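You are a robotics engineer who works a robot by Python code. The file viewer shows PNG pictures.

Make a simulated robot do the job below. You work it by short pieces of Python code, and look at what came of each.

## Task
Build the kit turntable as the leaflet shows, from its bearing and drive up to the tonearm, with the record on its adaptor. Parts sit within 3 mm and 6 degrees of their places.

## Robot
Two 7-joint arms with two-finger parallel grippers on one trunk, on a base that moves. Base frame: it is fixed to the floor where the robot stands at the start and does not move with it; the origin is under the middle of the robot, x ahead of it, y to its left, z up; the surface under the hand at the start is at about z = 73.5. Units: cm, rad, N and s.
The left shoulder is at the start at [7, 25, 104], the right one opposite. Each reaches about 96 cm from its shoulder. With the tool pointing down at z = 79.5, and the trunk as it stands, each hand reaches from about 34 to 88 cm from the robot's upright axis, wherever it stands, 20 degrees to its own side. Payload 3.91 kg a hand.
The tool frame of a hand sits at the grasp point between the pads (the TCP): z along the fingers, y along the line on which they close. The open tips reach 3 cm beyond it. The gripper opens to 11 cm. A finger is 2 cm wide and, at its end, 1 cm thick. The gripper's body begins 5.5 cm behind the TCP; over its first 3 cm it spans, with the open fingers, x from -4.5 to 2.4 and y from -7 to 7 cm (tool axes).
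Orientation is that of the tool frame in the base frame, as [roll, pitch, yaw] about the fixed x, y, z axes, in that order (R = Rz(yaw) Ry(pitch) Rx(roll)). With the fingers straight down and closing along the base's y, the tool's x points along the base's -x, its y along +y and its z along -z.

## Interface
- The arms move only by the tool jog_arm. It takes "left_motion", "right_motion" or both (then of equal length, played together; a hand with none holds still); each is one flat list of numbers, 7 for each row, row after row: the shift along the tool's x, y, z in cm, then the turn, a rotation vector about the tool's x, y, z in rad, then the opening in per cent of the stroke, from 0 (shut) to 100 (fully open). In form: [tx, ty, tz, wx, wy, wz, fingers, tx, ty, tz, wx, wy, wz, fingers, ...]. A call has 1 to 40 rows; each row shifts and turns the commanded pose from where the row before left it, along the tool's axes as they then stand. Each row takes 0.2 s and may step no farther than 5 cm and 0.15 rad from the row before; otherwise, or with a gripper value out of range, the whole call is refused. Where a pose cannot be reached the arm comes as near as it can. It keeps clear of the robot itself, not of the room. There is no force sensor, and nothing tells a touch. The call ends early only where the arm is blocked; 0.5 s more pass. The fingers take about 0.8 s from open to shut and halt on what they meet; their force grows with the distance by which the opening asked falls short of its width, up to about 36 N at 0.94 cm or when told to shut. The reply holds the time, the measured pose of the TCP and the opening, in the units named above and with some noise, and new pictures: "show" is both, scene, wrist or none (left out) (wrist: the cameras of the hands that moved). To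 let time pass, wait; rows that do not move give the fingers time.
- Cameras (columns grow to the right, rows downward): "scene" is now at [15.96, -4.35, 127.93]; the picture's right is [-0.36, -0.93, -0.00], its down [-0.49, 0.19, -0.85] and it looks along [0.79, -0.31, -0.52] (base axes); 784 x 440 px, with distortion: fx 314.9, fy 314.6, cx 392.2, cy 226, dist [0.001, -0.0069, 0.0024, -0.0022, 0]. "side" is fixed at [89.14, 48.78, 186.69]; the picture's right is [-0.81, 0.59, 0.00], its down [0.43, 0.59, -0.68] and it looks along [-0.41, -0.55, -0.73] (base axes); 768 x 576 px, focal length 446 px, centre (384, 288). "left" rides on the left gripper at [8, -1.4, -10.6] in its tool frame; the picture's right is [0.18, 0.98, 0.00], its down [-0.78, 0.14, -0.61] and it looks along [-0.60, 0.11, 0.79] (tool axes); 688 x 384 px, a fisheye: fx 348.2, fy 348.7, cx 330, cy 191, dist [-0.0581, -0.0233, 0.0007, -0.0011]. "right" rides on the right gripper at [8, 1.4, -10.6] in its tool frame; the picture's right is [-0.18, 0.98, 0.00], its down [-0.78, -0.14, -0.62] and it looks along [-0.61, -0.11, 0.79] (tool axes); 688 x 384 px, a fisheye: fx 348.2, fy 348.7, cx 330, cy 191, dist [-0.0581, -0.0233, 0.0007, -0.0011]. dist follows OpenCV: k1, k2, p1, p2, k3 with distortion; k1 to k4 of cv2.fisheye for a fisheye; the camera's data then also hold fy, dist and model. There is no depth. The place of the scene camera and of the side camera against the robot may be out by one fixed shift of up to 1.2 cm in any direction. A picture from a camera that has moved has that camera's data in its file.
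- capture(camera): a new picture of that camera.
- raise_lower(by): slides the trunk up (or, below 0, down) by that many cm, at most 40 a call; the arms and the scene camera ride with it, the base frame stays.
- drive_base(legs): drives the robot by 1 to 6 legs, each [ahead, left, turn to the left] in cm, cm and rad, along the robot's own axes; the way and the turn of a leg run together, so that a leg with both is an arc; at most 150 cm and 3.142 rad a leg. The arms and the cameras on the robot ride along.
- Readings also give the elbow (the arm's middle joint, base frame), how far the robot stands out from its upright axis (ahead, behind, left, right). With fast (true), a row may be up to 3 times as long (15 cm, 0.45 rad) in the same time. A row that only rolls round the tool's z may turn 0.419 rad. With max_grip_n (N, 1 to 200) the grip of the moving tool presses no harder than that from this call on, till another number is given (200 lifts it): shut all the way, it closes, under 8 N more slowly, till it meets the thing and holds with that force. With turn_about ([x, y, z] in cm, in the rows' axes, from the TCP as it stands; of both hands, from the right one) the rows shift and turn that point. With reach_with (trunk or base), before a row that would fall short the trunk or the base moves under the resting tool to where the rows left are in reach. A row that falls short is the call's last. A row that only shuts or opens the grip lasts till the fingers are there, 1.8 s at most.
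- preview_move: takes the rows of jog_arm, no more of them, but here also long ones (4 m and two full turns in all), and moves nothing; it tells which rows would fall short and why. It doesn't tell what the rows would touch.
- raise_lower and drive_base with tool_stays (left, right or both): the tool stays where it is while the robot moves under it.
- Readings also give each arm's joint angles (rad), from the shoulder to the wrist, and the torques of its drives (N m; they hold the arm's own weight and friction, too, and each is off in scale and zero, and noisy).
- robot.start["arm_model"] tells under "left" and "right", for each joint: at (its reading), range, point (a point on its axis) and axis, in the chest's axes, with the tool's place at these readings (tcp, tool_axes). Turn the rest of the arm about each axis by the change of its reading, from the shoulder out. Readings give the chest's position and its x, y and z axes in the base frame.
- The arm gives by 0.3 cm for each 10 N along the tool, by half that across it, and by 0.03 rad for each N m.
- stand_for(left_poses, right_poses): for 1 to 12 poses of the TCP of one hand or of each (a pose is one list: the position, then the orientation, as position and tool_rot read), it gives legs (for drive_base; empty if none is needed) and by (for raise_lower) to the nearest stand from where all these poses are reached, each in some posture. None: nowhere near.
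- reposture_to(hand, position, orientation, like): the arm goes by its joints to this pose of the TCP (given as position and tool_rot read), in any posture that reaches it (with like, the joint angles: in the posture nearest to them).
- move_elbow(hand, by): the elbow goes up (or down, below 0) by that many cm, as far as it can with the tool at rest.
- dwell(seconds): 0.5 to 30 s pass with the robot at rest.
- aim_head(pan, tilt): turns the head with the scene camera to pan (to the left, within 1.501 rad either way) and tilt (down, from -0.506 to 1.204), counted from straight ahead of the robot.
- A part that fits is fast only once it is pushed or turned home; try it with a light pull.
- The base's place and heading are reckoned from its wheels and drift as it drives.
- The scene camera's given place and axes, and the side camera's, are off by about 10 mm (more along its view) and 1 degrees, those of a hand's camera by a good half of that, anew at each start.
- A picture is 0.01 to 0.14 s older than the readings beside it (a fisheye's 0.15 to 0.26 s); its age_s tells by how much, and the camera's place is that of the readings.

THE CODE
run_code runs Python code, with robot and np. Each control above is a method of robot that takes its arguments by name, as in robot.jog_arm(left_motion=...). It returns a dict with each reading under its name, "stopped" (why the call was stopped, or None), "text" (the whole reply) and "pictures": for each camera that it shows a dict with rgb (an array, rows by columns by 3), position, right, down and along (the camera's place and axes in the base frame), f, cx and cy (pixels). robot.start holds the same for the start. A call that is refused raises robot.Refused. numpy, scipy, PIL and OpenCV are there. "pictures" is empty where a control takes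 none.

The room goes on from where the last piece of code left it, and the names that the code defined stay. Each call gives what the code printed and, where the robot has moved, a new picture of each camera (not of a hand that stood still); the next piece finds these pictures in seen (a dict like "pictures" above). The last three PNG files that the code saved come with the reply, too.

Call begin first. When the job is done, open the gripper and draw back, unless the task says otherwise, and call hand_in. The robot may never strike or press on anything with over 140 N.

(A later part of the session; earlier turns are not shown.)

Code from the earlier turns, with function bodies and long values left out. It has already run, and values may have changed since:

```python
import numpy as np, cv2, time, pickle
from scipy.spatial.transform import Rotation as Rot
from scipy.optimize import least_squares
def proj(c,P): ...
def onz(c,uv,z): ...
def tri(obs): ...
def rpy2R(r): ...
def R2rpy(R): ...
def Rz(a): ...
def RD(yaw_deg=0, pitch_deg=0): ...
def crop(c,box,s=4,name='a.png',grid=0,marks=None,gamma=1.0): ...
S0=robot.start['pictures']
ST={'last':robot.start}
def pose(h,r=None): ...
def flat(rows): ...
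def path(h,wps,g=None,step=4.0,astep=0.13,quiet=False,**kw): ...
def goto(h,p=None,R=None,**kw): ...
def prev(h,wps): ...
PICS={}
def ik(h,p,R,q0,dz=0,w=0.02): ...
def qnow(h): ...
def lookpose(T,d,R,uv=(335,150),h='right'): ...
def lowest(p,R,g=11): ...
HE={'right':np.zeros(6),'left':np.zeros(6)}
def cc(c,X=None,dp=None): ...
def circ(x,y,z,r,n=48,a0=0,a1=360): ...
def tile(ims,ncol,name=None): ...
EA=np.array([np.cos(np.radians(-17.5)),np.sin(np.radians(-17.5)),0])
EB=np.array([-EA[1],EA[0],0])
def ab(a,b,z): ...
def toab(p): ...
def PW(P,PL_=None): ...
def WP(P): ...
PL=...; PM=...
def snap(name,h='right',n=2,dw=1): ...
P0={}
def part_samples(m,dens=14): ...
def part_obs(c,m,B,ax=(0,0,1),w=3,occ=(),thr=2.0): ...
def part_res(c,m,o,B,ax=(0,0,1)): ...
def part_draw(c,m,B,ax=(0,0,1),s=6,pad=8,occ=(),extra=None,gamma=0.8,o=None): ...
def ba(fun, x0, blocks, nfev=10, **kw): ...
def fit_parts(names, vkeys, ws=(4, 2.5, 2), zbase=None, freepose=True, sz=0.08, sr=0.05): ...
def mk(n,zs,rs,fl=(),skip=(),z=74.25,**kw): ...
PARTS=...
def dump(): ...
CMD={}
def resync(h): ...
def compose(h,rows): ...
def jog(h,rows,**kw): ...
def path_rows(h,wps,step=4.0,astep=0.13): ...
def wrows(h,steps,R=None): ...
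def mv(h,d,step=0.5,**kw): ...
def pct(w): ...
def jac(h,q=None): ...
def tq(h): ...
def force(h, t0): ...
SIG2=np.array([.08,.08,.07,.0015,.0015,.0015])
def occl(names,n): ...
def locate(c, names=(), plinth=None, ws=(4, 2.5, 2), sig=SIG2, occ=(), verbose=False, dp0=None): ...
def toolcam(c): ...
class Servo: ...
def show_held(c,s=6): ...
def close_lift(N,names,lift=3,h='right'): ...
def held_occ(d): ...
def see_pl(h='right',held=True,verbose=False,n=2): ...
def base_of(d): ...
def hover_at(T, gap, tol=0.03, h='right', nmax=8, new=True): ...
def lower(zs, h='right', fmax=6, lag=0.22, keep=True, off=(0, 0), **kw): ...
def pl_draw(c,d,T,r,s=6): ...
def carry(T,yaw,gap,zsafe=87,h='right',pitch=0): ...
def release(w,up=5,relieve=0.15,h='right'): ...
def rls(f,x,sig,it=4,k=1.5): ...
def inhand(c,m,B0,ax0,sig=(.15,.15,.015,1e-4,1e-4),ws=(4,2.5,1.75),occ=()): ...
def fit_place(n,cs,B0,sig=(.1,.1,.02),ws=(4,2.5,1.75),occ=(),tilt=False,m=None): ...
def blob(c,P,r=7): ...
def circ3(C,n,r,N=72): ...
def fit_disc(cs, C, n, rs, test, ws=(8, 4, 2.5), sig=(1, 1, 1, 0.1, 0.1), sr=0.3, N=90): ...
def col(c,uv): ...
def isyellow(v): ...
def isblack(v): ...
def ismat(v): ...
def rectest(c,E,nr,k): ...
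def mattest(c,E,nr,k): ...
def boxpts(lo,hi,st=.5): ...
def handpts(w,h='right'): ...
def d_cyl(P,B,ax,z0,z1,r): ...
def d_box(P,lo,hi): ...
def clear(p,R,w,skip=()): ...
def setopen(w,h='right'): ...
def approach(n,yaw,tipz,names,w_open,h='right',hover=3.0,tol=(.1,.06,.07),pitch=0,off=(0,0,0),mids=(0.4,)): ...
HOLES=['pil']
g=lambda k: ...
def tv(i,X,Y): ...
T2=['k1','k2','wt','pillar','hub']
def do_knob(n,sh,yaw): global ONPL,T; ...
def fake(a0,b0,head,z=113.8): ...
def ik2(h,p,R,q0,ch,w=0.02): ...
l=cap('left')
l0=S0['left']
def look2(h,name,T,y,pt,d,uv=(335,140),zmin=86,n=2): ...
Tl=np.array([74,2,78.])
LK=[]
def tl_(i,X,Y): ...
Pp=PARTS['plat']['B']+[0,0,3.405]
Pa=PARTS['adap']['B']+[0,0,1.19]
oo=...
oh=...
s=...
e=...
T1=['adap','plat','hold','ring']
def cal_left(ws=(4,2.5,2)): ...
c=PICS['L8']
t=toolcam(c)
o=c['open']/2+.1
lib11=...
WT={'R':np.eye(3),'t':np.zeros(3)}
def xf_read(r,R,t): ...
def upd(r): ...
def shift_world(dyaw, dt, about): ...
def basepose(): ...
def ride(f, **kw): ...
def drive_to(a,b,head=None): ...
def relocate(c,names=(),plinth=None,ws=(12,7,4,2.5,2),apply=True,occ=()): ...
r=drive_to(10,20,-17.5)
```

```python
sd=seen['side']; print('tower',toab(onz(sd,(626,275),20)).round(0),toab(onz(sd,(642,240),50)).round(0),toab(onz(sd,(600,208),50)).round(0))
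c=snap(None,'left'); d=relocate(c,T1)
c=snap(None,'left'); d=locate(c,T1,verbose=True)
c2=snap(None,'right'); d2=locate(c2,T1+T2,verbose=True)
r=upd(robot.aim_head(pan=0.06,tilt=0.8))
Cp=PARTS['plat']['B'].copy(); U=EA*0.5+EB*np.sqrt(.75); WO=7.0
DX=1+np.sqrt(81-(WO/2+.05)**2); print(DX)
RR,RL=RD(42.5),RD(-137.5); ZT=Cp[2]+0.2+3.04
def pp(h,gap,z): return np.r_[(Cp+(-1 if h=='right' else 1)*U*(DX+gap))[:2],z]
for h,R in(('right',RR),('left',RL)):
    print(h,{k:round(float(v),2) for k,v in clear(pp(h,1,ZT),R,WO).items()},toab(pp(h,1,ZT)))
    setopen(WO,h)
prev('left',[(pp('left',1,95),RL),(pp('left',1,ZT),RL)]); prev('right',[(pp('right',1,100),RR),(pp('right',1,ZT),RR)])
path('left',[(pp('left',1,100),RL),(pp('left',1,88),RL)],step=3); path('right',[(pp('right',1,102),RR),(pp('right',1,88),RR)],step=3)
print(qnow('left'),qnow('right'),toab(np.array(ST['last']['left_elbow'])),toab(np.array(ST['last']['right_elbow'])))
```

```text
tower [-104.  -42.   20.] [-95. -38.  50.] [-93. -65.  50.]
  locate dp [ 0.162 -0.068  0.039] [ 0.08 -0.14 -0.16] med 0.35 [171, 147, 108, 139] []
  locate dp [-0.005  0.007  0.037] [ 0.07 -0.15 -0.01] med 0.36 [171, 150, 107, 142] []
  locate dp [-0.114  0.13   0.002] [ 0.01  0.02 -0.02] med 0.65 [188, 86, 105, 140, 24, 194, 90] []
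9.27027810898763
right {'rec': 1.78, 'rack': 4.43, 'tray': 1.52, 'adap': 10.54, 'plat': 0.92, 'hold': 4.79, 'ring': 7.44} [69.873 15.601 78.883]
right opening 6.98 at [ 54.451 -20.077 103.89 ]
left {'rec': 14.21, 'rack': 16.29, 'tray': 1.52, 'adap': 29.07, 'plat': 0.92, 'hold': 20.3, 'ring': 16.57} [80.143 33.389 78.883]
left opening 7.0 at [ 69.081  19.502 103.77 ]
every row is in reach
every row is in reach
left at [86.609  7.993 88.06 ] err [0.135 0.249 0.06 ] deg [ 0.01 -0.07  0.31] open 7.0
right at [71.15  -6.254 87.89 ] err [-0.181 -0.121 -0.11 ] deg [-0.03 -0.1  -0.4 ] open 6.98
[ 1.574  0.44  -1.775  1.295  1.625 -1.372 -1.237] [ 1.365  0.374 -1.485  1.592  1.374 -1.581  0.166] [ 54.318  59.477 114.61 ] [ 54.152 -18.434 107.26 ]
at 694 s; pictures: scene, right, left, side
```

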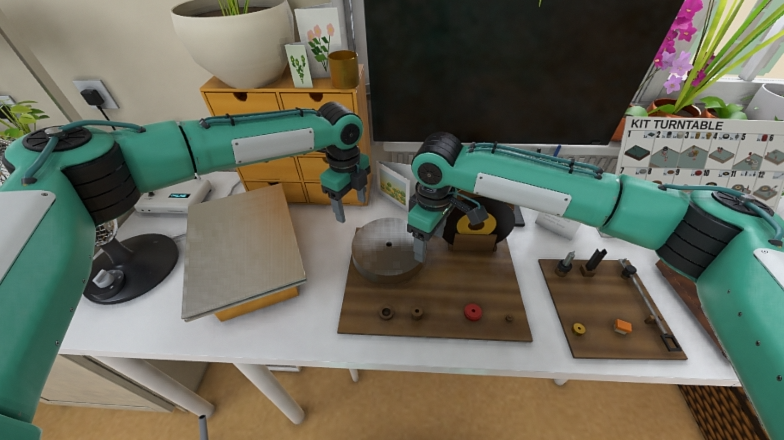

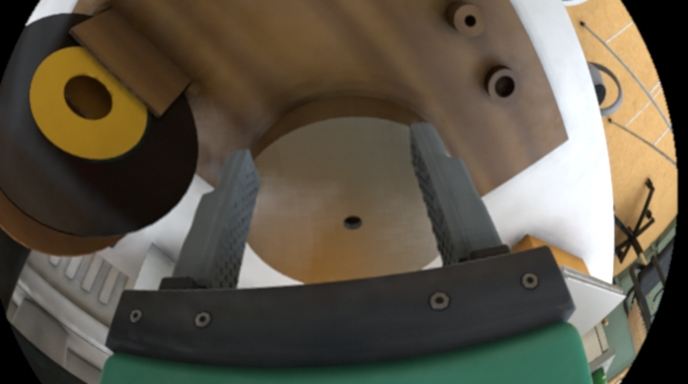

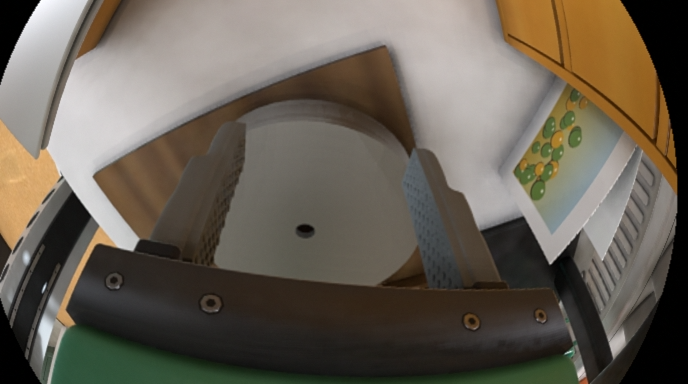

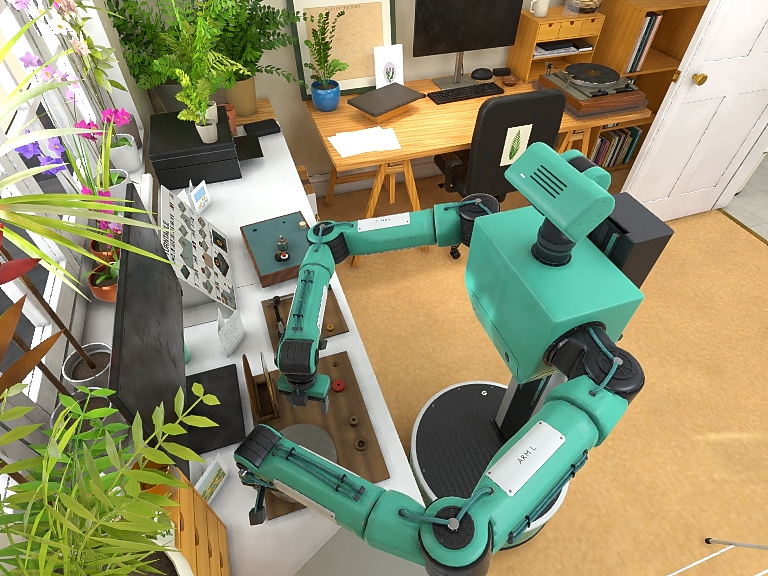

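```python
def mv2(dl,dr,step=0.3,n=None,**kw):
    dl=np.array(dl,float); dr=np.array(dr,float); n=n or max(1,int(np.ceil(max(np.linalg.norm(dl),np.linalg.norm(dr))/step)))
    a=wrows('left',[dl/n]*n); b=wrows('right',[dr/n]*n)
    r=upd(robot.jog_arm(left_motion=flat(a),right_motion=flat(b),**kw)); compose('left',a); compose('right',b)
    if r['stopped'] or 'short' in r['text']: print('!!',r['stopped'],r['text'][:600])
    return r
HS=('left','right'); SVs={h:Servo(h) for h in HS}; RH={'left':RL,'right':RR}
def both_see(names=None,plinth=None,dw=1):
    out={}
    for i,h in enumerate(HS):
        c=snap(None,h,n=2,dw=dw if i==0 else 0); d=locate(c,T1 if names is None else names,plinth); out[h]=(c,d)
    return out
def both_to(tg,step=0.6):
    dd={}
    for h in HS:
        s=SVs[h]; w=0.75**np.arange(len(s.b))[::-1]; dd[h]=tg[h]-(np.array(s.b)*w[:,None]).sum(0)/w.sum()-CMD[h][0]
    return mv2(dd['left'],dd['right'],step)
for gap,z in((1,88),(1,83.5),(0.8,80.5),(0.6,ZT),(0.25,ZT),(0.25,ZT)):
    tg={h:pp(h,gap,z) for h in HS}
    if SVs['left'].b: both_to(tg)
    o=both_see()
    for h in HS:
        c,d=o[h]; SVs[h].see(d['tp_']); print(gap,z,h,'err',RH[h].T@(d['tp_']-tg[h]),'rot',np.degrees(Rot.from_matrix(RH[h].T@d['tR_']).as_rotvec()).round(2),'dp',c['dp'][:3].round(2))
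tile([crop(o[h][0],(100,0,560,300),2,None,gamma=.7,marks=proj(o[h][1],np.vstack([circ(*PARTS['plat']['B'][:2],PARTS['plat']['B'][2]+z,9,120) for z in(0,3.405)]))) for h in HS],2,'a.png')
```

```text
1 88 left err [ 0.133 -0.071 -0.015] rot [-0.15  0.04 -0.32] dp [-0.09 -0.15 -0.01]
1 88 right err [0.166 0.077 0.092] rot [ 0.1  -0.06  0.51] dp [-0.    0.06 -0.  ]
1 83.5 left err [-0.036  0.001 -0.009] rot [-0.14  0.01 -0.3 ] dp [-0.04  0.11  0.07]
1 83.5 right err [-0.039 -0.133 -0.003] rot [ 0.12 -0.12  0.45] dp [ 0.03 -0.05  0.05]
0.8 80.5 left err [-0.084  0.056  0.166] rot [-0.15  0.06 -0.33] dp [ 0.03 -0.12  0.05]
0.8 80.5 right err [ 0.042 -0.247  0.032] rot [ 0.12 -0.08  0.48] dp [-0.03 -0.06  0.04]
0.6 78.88341285085306 left err [-0.054 -0.015  0.011] rot [-0.15  0.05 -0.32] dp [ 0.03 -0.03 -0.03]
0.6 78.88341285085306 right err [-0.033 -0.022 -0.041] rot [ 0.12 -0.09  0.46] dp [-0.07 -0.03 -0.01]
0.25 78.88341285085306 left err [ 0.015  0.078 -0.003] rot [-0.16  0.04 -0.31] dp [-0.13 -0.01 -0.01]
0.25 78.88341285085306 right err [ 0.003 -0.076 -0.043] rot [ 0.13 -0.09  0.48] dp [ 0.01 -0.06  0.12]
0.25 78.88341285085306 left err [ 0.021  0.066 -0.075] rot [-0.15  0.05 -0.32] dp [-0.01 -0.03  0.01]
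0.25 78.88341285085306 right err [-0.097  0.002 -0.038] rot [ 0.11 -0.08  0.47] dp [-0.17  0.07  0.04]
at 703 s; pictures: scene, right, left, side, a.png
```

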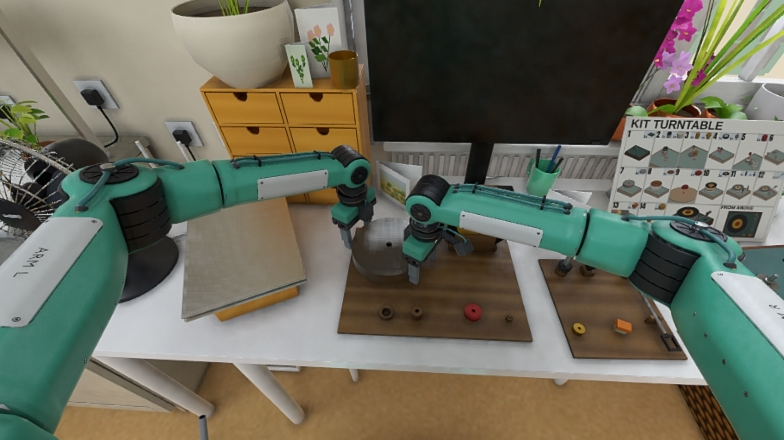

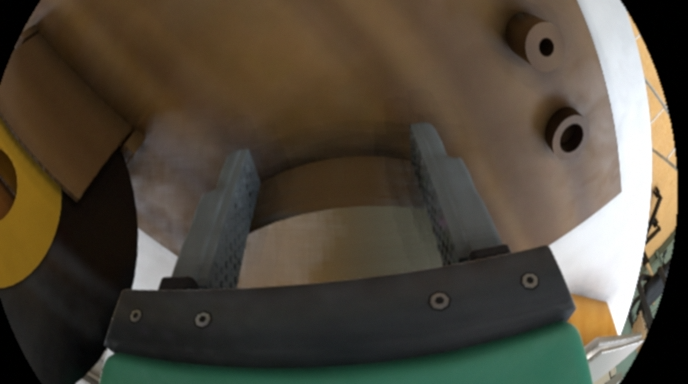

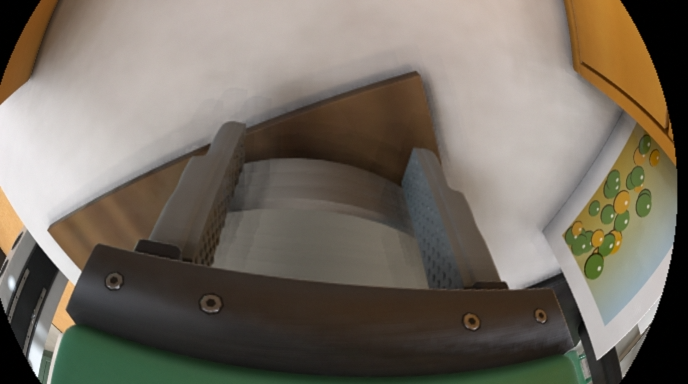

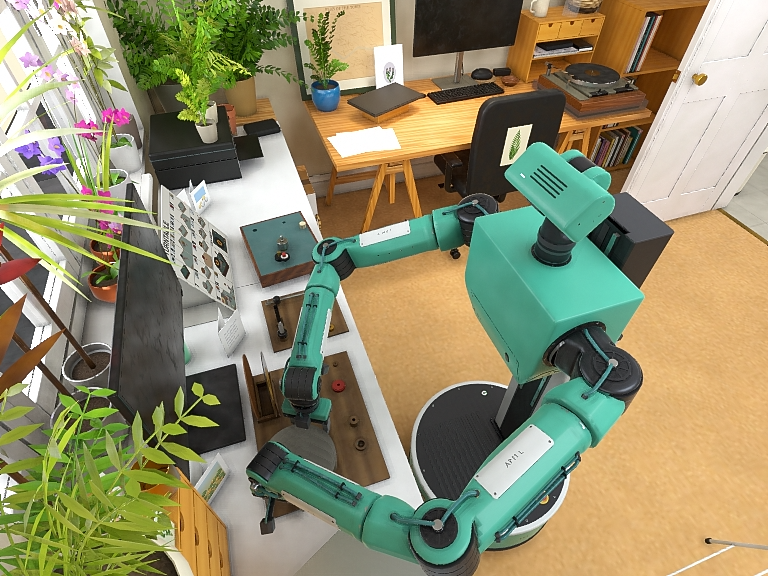

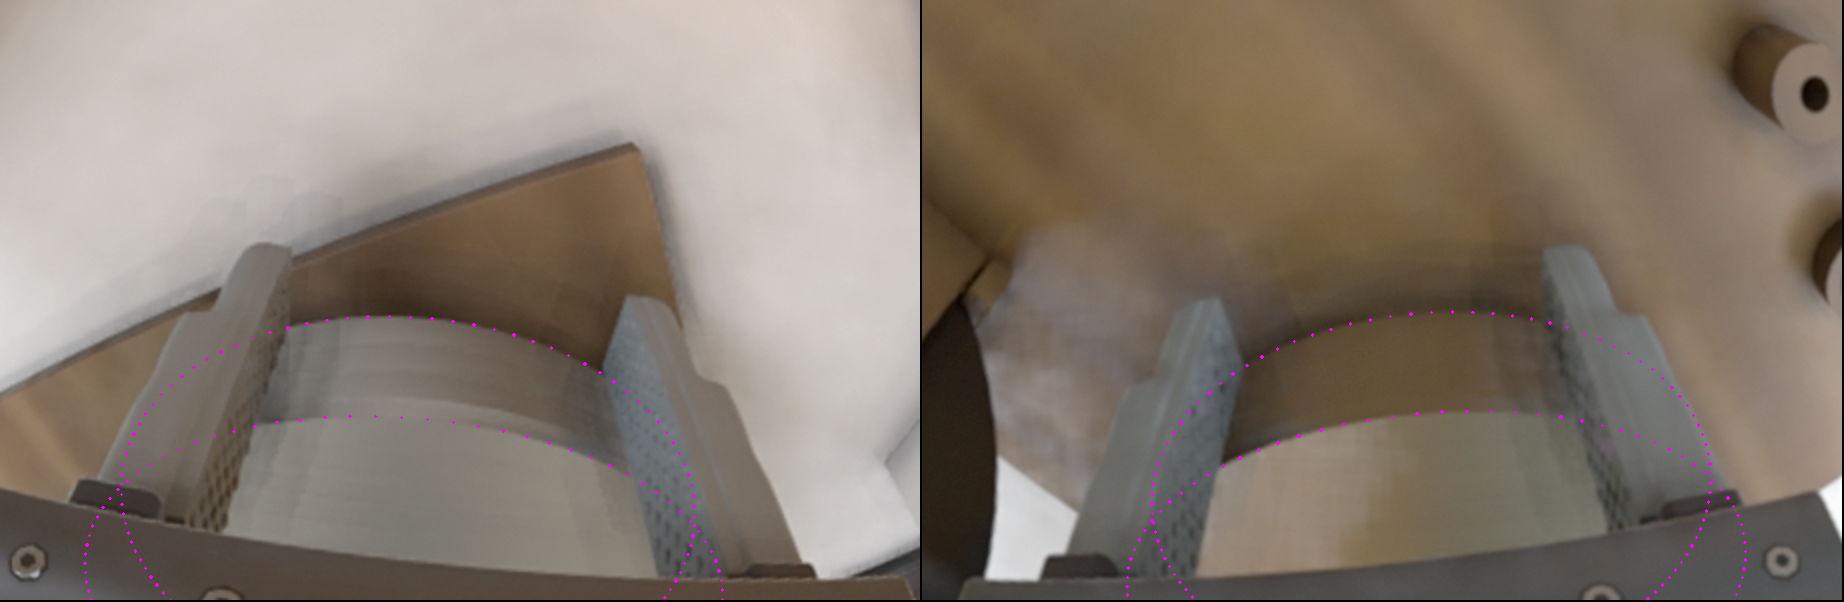

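```python
def tqavg(n=3):
    acc={h:[] for h in HS}
    for i in range(n):
        upd(robot.dwell(seconds=.5))
        for h in HS: acc[h].append(tq(h))
    return {h:np.mean(acc[h],0) for h in HS}
TQ0=tqavg()
PM_=dict(PARTS['plat']); PM_['fl']=[]
PH={h:(o[h][1]['tR_'].T@(PARTS['plat']['B']-o[h][1]['tp_']),o[h][1]['tR_'].T@np.array([0,0,1.])) for h in HS}
def plat_report(tag,sig=(.2,.1,.1,.004,.004)):
    s=tag
    for i,h in enumerate(HS):
        c=snap(None,h,n=2,dw=1 if i==0 else 0); B,ax,e=inhand(c,PM_,*PH[h],sig=sig); F=force(h,TQ0[h]); PH[h]=(B,PH[h][1]); LAST[h]=c
        s+=' | %s B %s F(u,t,z) %s open %.2f tilt %s'%(h[0],B.round(2),np.array([F@U,F@np.cross([0,0,1],U),F[2]]).round(1),c['open'],np.degrees(Rot.from_matrix(RH[h].T@c['tR']).as_rotvec()).round(1))
    print(s)
LAST={}; sq=0
plat_report('0')
for i in range(5):
    mv2(-U*0.13,U*0.13); sq+=0.13; plat_report('%.2f'%sq)
```

```text
0 | l B [-9.52 -0.13  3.29] F(u,t,z) [-0.2 -0.1 -0.1] open 7.00 tilt [-0.1  0.1 -0.3] | r B [-9.43  0.05  3.29] F(u,t,z) [0.1 0.  0.1] open 6.98 tilt [ 0.1 -0.1  0.4]
0.13 | l B [-9.41 -0.11  3.29] F(u,t,z) [-0.1 -0.1 -0.2] open 7.00 tilt [-0.1  0.1 -0.3] | r B [-9.34 -0.    3.31] F(u,t,z) [-0.   0.  -0.1] open 6.98 tilt [ 0.1 -0.1  0.4]
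0.26 | l B [-9.25 -0.12  3.3 ] F(u,t,z) [-0.8  0.2 -0.3] open 7.01 tilt [-0.1  0.1 -0.4] | r B [-9.36 -0.03  3.31] F(u,t,z) [2.4 0.2 0.1] open 6.98 tilt [ 0.1 -0.1  0.3]
0.39 | l B [-9.24 -0.13  3.29] F(u,t,z) [-3.7  1.3 -0.2] open 7.02 tilt [-0.1  0.2 -0.4] | r B [-9.34 -0.08  3.32] F(u,t,z) [ 5.1 -0.6 -0.5] open 6.98 tilt [-0.   0.2 -0.3]
0.52 | l B [-9.23 -0.14  3.29] F(u,t,z) [-7.4  2.2  0.4] open 7.07 tilt [-0.1  0.2 -0.4] | r B [-9.34 -0.1   3.33] F(u,t,z) [ 9.4 -1.8 -1.2] open 7.00 tilt [-0.1  0.3 -0.2]
0.65 | l B [-9.25 -0.13  3.31] F(u,t,z) [-12.1   2.2   0.2] open 7.07 tilt [-0.1  0.3 -0.5] | r B [-9.35 -0.11  3.34] F(u,t,z) [14.3 -2.5  0.1] open 7.01 tilt [-0.1  0.5 -0.3]
at 710 s; pictures: scene, side
```

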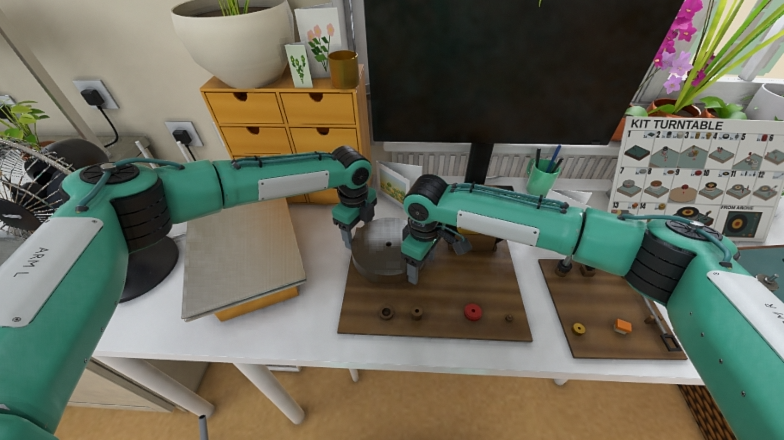

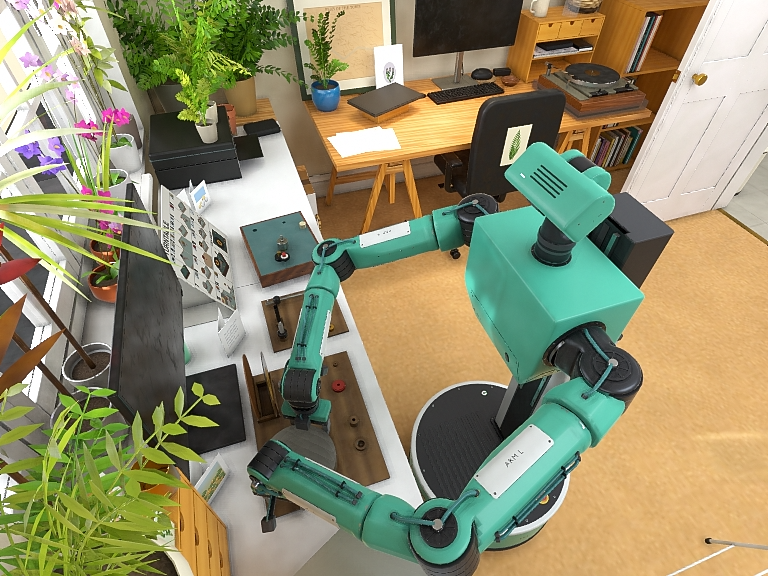

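```python
for i in range(3):
    mv2(-U*0.13,U*0.13); sq+=0.13; plat_report('%.2f'%sq)
z0={h:pose(h)[0][2] for h in HS}
ride(robot.raise_lower,by=1.0); plat_report('up1',sig=(.05,.1,.5,.004,.004)); print({h:pose(h)[0][2]-z0[h] for h in HS})
upd(robot.dwell(seconds=3)); plat_report('wait',sig=(.05,.1,.5,.004,.004))
tile([part_draw(toolcam(LAST[h]),PM_,*PH[h],s=2,pad=0) for h in HS],2,'a.png')
```

```text
0.78 | l B [-9.26 -0.14  3.32] F(u,t,z) [-13.9   1.5   0.5] open 7.07 tilt [-0.1  0.4 -0.5] | r B [-9.36 -0.12  3.35] F(u,t,z) [16.6 -2.  -0.4] open 7.01 tilt [-0.1  0.6 -0.3]
0.91 | l B [-9.27 -0.13  3.34] F(u,t,z) [-17.7   1.9   0.8] open 7.07 tilt [-0.1  0.5 -0.5] | r B [-9.37 -0.12  3.37] F(u,t,z) [21.  -2.7 -1.2] open 7.03 tilt [-0.1  0.7 -0.3]
1.04 | l B [-9.29 -0.13  3.37] F(u,t,z) [-22.6   2.1   0.7] open 7.07 tilt [-0.1  0.6 -0.7] | r B [-9.39 -0.13  3.39] F(u,t,z) [26.4 -4.2 -4.3] open 7.04 tilt [-0.2  0.7 -0.6]
base ab [10.06 19.54] heading -17.35 chest z 115.46 [('right', array([-0.23, -0.45, -0.3 ])), ('left', array([ 0.64,  0.49, -0.06]))]
up1 | l B [-9.28 -0.14  3.39] F(u,t,z) [-20.8   2.7   3. ] open 7.08 tilt [-0.1  0.6 -0.7] | r B [-9.4  -0.12  3.42] F(u,t,z) [21.8 -3.   3.4] open 7.04 tilt [-0.1  0.7 -0.5]
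{'left': np.float64(0.9499999999999886), 'right': np.float64(0.730000000000004)}
wait | l B [-9.27 -0.14  3.38] F(u,t,z) [-21.    2.6   3. ] open 7.08 tilt [-0.1  0.6 -0.7] | r B [-9.41 -0.12  3.43] F(u,t,z) [21.8 -3.   3.5] open 7.04 tilt [-0.1  0.7 -0.5]
at 719 s; pictures: scene, right, left, side, a.png
```

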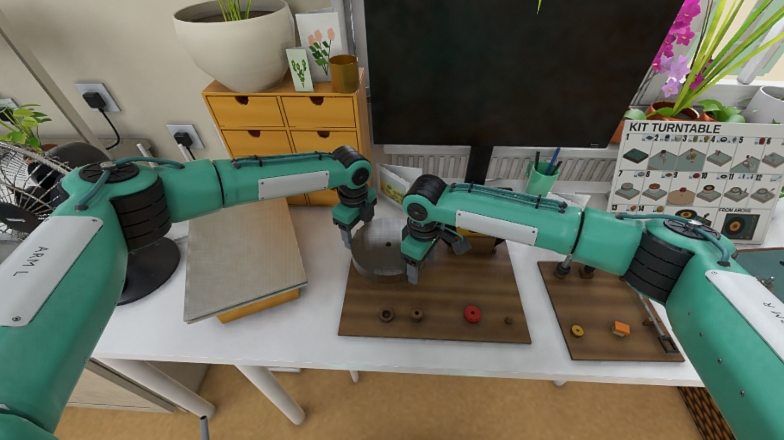

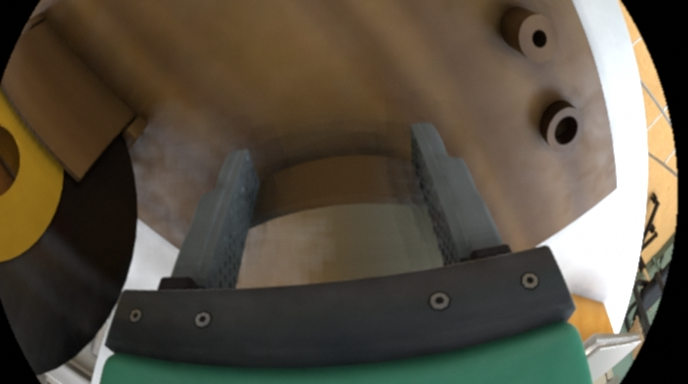

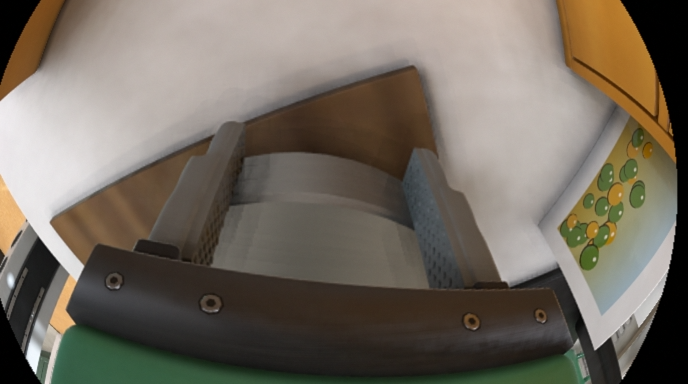

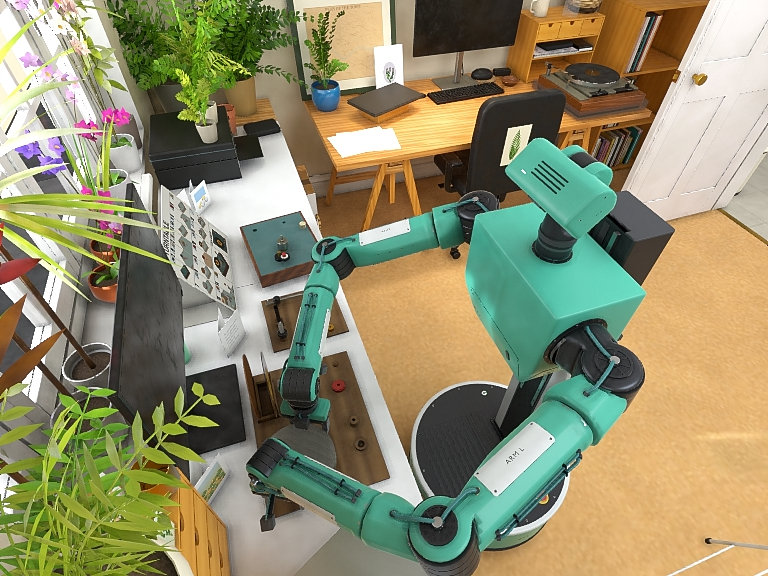

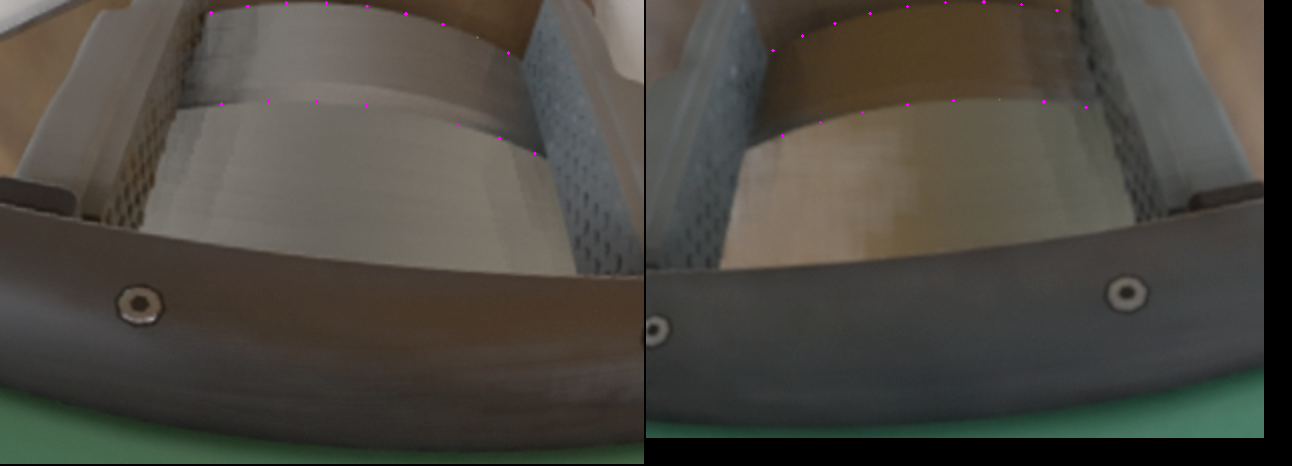

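```python
SG=(.05,.1,.5,.004,.004)
mv2(-U*0.2,U*0.2,0.1); plat_report('more',sig=SG)
ride(robot.raise_lower,by=2.5); plat_report('up3',sig=SG)
ride(robot.raise_lower,by=4); plat_report('up7',sig=SG); print({h:pose(h)[0] for h in HS})
```

```text
more | l B [-9.26 -0.14  3.36] F(u,t,z) [-25.9   3.    3.2] open 7.08 tilt [-0.1  0.8 -0.8] | r B [-9.42 -0.12  3.45] F(u,t,z) [26.9 -3.5  3.4] open 7.04 tilt [-0.1  1.  -0.7]
base ab [10.06 19.54] heading -17.35 chest z 117.93 [('right', array([-0.37, -0.53, -0.32])), ('left', array([ 0.95,  0.79, -0.06]))]
up3 | l B [-9.25 -0.14  3.35] F(u,t,z) [-27.7   2.7   2.8] open 7.08 tilt [-0.1  0.9 -0.8] | r B [-9.43 -0.11  3.47] F(u,t,z) [28.7 -3.4  3.6] open 7.04 tilt [-0.1  1.1 -0.6]
base ab [10.06 19.54] heading -17.35 chest z 122.19 [('right', array([-0.18, -0.41, -0.53])), ('left', array([ 0.78,  0.79, -0.23]))]
up7 | l B [-9.24 -0.14  3.34] F(u,t,z) [-28.2   2.9   3.1] open 7.08 tilt [-0.1  0.9 -0.8] | r B [-9.45 -0.13  3.49] F(u,t,z) [29.4 -3.2  3.7] open 7.06 tilt [-0.1  1.1 -0.6]
{'left': array([85.837,  7.275, 86.38 ]), 'right': array([72.523, -5.068, 86.   ])}
at 725 s; pictures: scene, right, left, side
```

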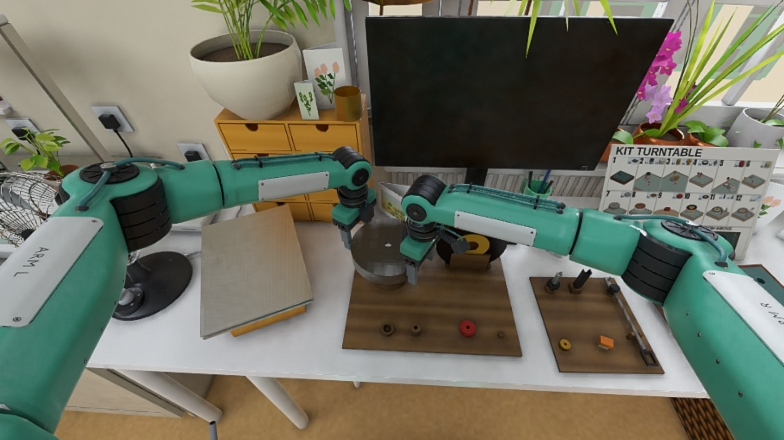

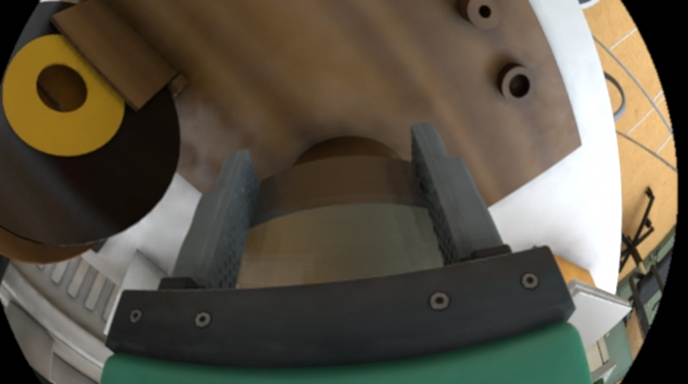

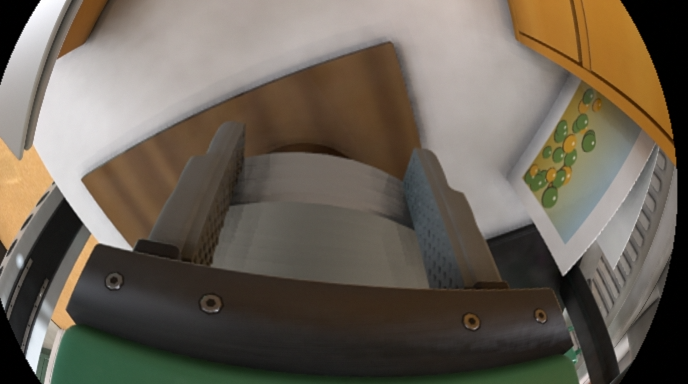

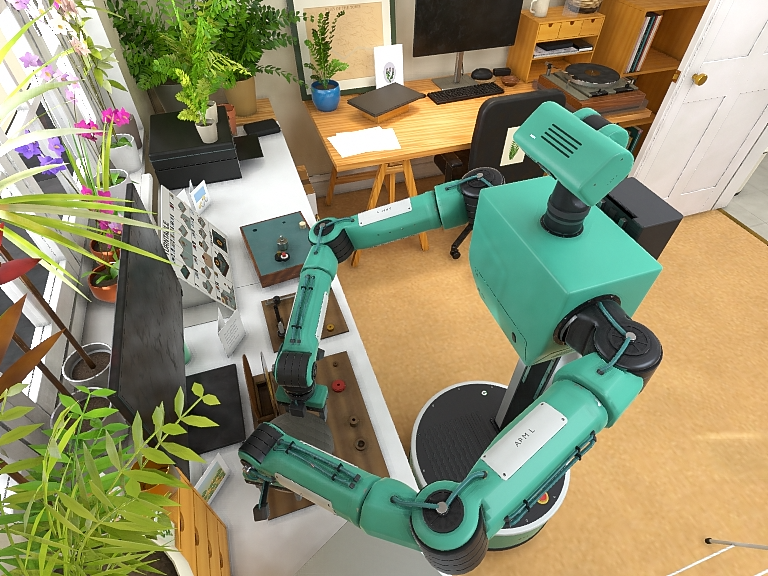

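```python
def plat_report(tag,sig=SG):
    s=tag
    for i,h in enumerate(HS):
        c=snap(None,h,n=2,dw=1 if i==0 else 0); B,ax,e=inhand(c,PM_,*PH[h],sig=sig); F=force(h,TQ0[h]); LAST[h]=c; PB[h]=B
        s+=' | %s B %s F(u,t,z) %s'%(h[0],B.round(2),np.array([F@U,F@np.cross([0,0,1],U),F[2]]).round(1))
    print(s)
PB={}
p,hd=basepose(); A0=toab(p)
drive_to(A0[0]-10.0,A0[1]); plat_report('back')
ride(robot.raise_lower,by=6); plat_report('up13'); print({h:toab(pose(h)[0]) for h in HS})
```

```text
base ab [-0.35 19.45] heading -17.46 chest z 122.06 [('right', array([ 0.01, -0.31, -0.48])), ('left', array([ 1.18,  1.1 , -0.1 ]))]
back | l B [-9.23 -0.14  3.32] F(u,t,z) [-28.2   2.8   3. ] | r B [-9.48 -0.15  3.51] F(u,t,z) [29.1 -3.   3.6]
base ab [-0.35 19.45] heading -17.46 chest z 128.31 [('right', array([ 0.06, -0.16, -0.81])), ('left', array([ 1.17,  1.03, -0.47]))]
up13 | l B [-9.24 -0.14  3.33] F(u,t,z) [-28.    2.8   3.2] | r B [-9.47 -0.15  3.52] F(u,t,z) [28.8 -3.2  3.5]
{'left': array([69.59, 32.88, 92.27]), 'right': array([60.432, 17.082, 91.84 ])}
at 731 s; pictures: scene, right, left, side
```

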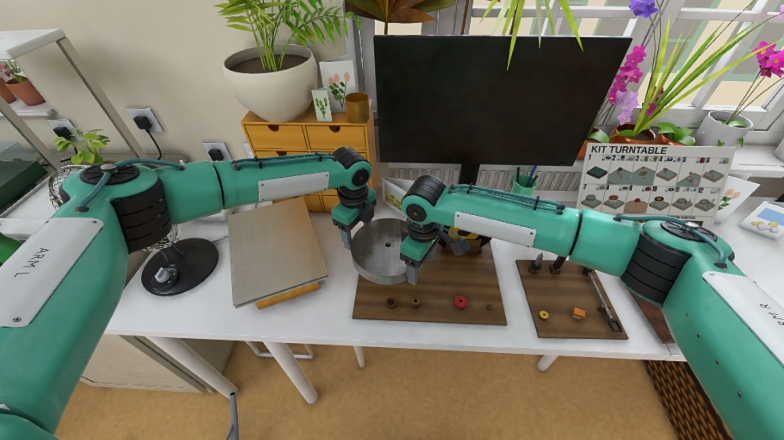

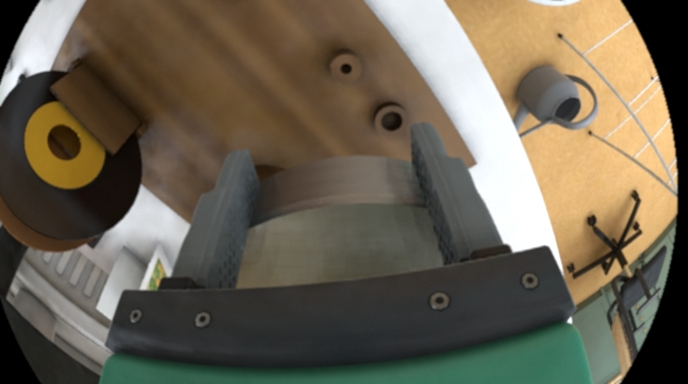

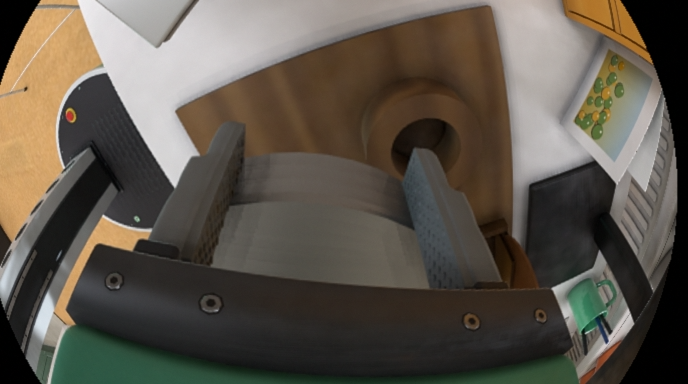

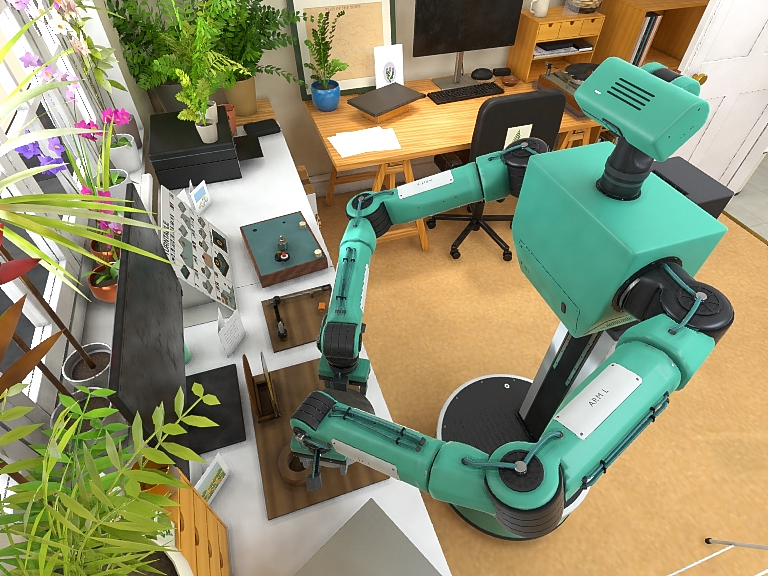

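```python
p,hd=basepose(); A0=toab(p)
drive_to(A0[0],A0[1]-38); plat_report('half')
cen=(pose('left')[0]+pose('right')[0])/2; dd=toab(PL[:3]-cen); print(dd)
p,hd=basepose(); A0=toab(p)
drive_to(A0[0]+dd[0],A0[1]+dd[1]); plat_report('there'); cen=(pose('left')[0]+pose('right')[0])/2; print(WP(cen))
```

```text
base ab [  0.16 -17.31] heading -17.23 chest z 128.26 [('right', array([-0.35,  0.2 , -0.57])), ('left', array([ 0.72,  1.49, -0.24]))]
half | l B [-9.24 -0.12  3.33] F(u,t,z) [-27.5   2.5   2.6] | r B [-9.48 -0.15  3.52] F(u,t,z) [28.7 -2.9  3.5]
[  0.101 -40.51  -12.588]
base ab [  0.27 -57.06] heading -16.83 chest z 128.26 [('right', array([-0.22,  0.1 , -0.62])), ('left', array([ 0.85,  1.42, -0.43]))]
there | l B [-9.24 -0.14  3.32] F(u,t,z) [-27.5   2.2   2.5] | r B [-9.48 -0.13  3.53] F(u,t,z) [28.7 -2.9  3.5]
[ 0.244  1.161 12.468]
at 739 s; pictures: scene, right, left, side
```

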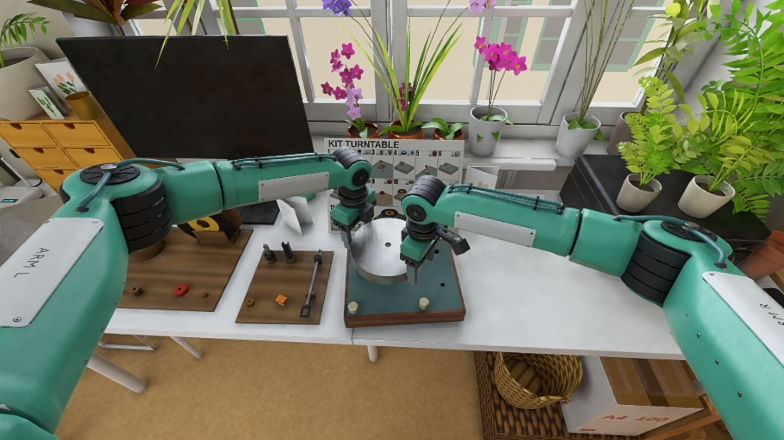

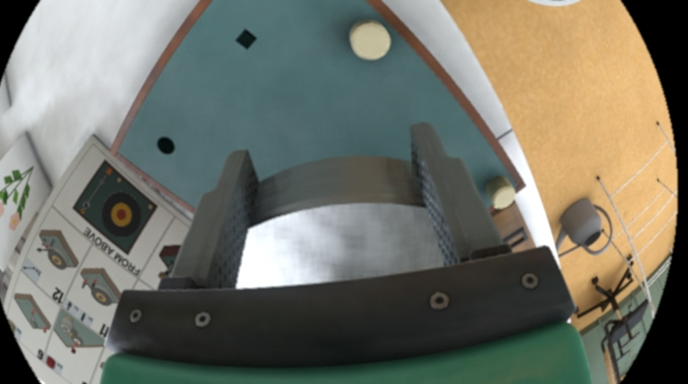

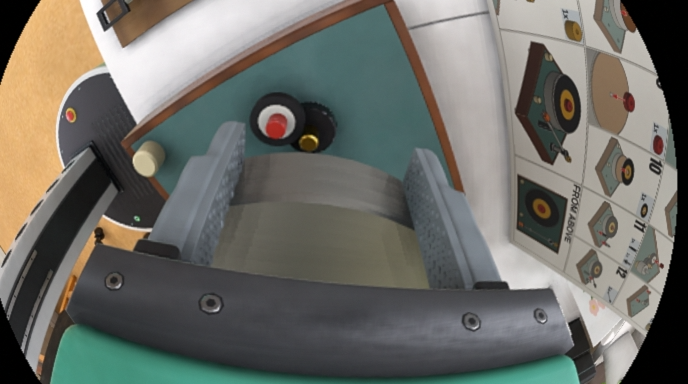

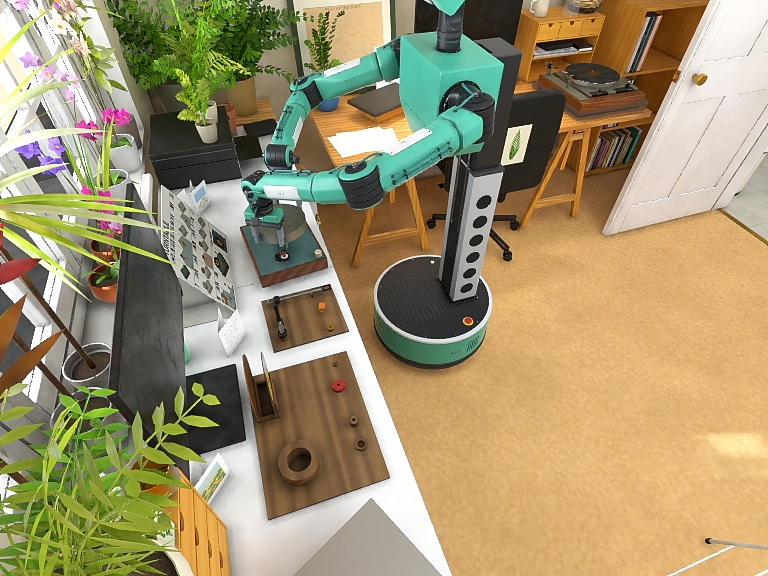

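```python
def coarse(c,pairs,apply=True):
    sg=np.array([3,3,.08,.0015,.0015,.03])
    x,r=rls(lambda x:np.concatenate([proj(cc(c,dp=x),P)[0]-uv for P,uv in pairs]),np.zeros(6),sg,it=8,k=100); print('coarse',x,r.round(1))
    if apply: shift_world(x[5],[x[0],x[1],0],c['tp'])
c=snap(None,'right')
coarse(c,[(PARTS['k2']['B']+[0,0,1.58],(371,41)),(PW([PM['pil'][0],PM['pil'][1],0]),(166,145)),(PW([PM['sq'][0],PM['sq'][1],0]),(246,38.5))])
ONPL=['k1','k2','idler','cap','pul']
def plat_occ(d,h): return [(d['tp_']+d['tR_']@PB[h],d['tR_']@PH[h][1],-.2,3.6,9.2)]
def plat_see(verbose=False):
    o={}
    for i,h in enumerate(HS):
        c=snap(None,h,n=2,dw=1 if i==0 else 0); d=locate(c,ONPL,HOLES,occ=plat_occ(cc(c),h),ws=(5,3,2),verbose=verbose); o[h]=(c,d); LAST[h]=c
    return o
c=snap(None,'right'); relocate(c,ONPL,HOLES,ws=(5,3,2),occ=plat_occ(cc(c),'right'))
o=plat_see(True)
def plat_fit(o,B0=None):
    # one platter pose from both cameras, each located on the plinth
    m=PM_; B0=np.mean([o[h][1]['tp_']+o[h][1]['tR_']@PB[h] for h in HS],0) if B0 is None else B0
    Pl,Pr=[o[h][1]['tp_']+o[h][1]['tR_']@PB[h] for h in HS]
    x=np.zeros(5); sg=np.array([.3,.3,.3,.03,.03]); un=lambda x:(B0+x[:3],np.array([x[3],x[4],1]))
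    for w in(7,4,2.5,2):
        O=[(o[h][1],part_obs(o[h][1],m,*un(x),w=w)) for h in HS]
        x,r=rls(lambda x:np.concatenate([part_res(d,m,ob,*un(x))/.5 for d,ob in O]),x,sg,it=5,k=max(1,w/2))
    B,ax=un(x); ax=ax/np.linalg.norm(ax)
    return B,ax,np.median(np.abs(r))*.5,Pl,Pr
_ps=part_samples
def part_samples(m,dens=14):
    if m['rs'][0]>8:
        S=[(0,0,lv,a) for lv in(0,1) for a in np.linspace(0,2*np.pi,200,endpoint=False)]+[(1,0,sg,t) for sg in(-1,1) for t in (np.arange(8)+.5)/8]
        for j,(lv,r) in enumerate(m.get('fl',())): S+=[(2,j,lv,a) for a in np.linspace(0,2*np.pi,24,endpoint=False)]
        return np.array(S)
    return _ps(m,dens)
B,ax,e,Pl,Pr=plat_fit(o); print('platter',WP(B),'tilt',np.degrees(Rz(PL[3]).T@ax)[:2],e,'by left',WP(Pl),'by right',WP(Pr))
tile([crop(o[h][0],(100,0,560,300),2,None,gamma=.7,marks=proj(o[h][1],np.vstack([circ3(B+ax*z,ax,9,120)[0] for z in(0,3.405)]))) for h in HS],2,'a.png')
```

```text
coarse [-1.137 -1.631 -0.001 -0.    -0.    -0.014] [-0.1 -0.  -0.2  0.   0.3  0. ]
  locate dp [-0.026  0.029 -0.028] [-0.01 -0.02 -0.03] med 0.29 [61, 91] [('pil', 32), ('f', 27), ('b', 11), ('r', 28)]
  locate dp [0.026 0.055 0.069] [ 0.04 -0.13  0.19] med 0.36 [94, 136, 53, 35] [('l', 40), ('b', 16)]
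  locate dp [ 0.003  0.002 -0.028] [-0.02 -0.01 -0.  ] med 0.32 [61, 91] [('pil', 32), ('f', 27), ('b', 11), ('r', 28)]
platter [-0.474 -0.635  9.257] tilt [-0.309 -0.906] 0.12405279313159279 by left [-0.47  -0.693  9.199] by right [-0.315 -0.524  8.58 ]
at 741 s; pictures: scene, side, a.png
```

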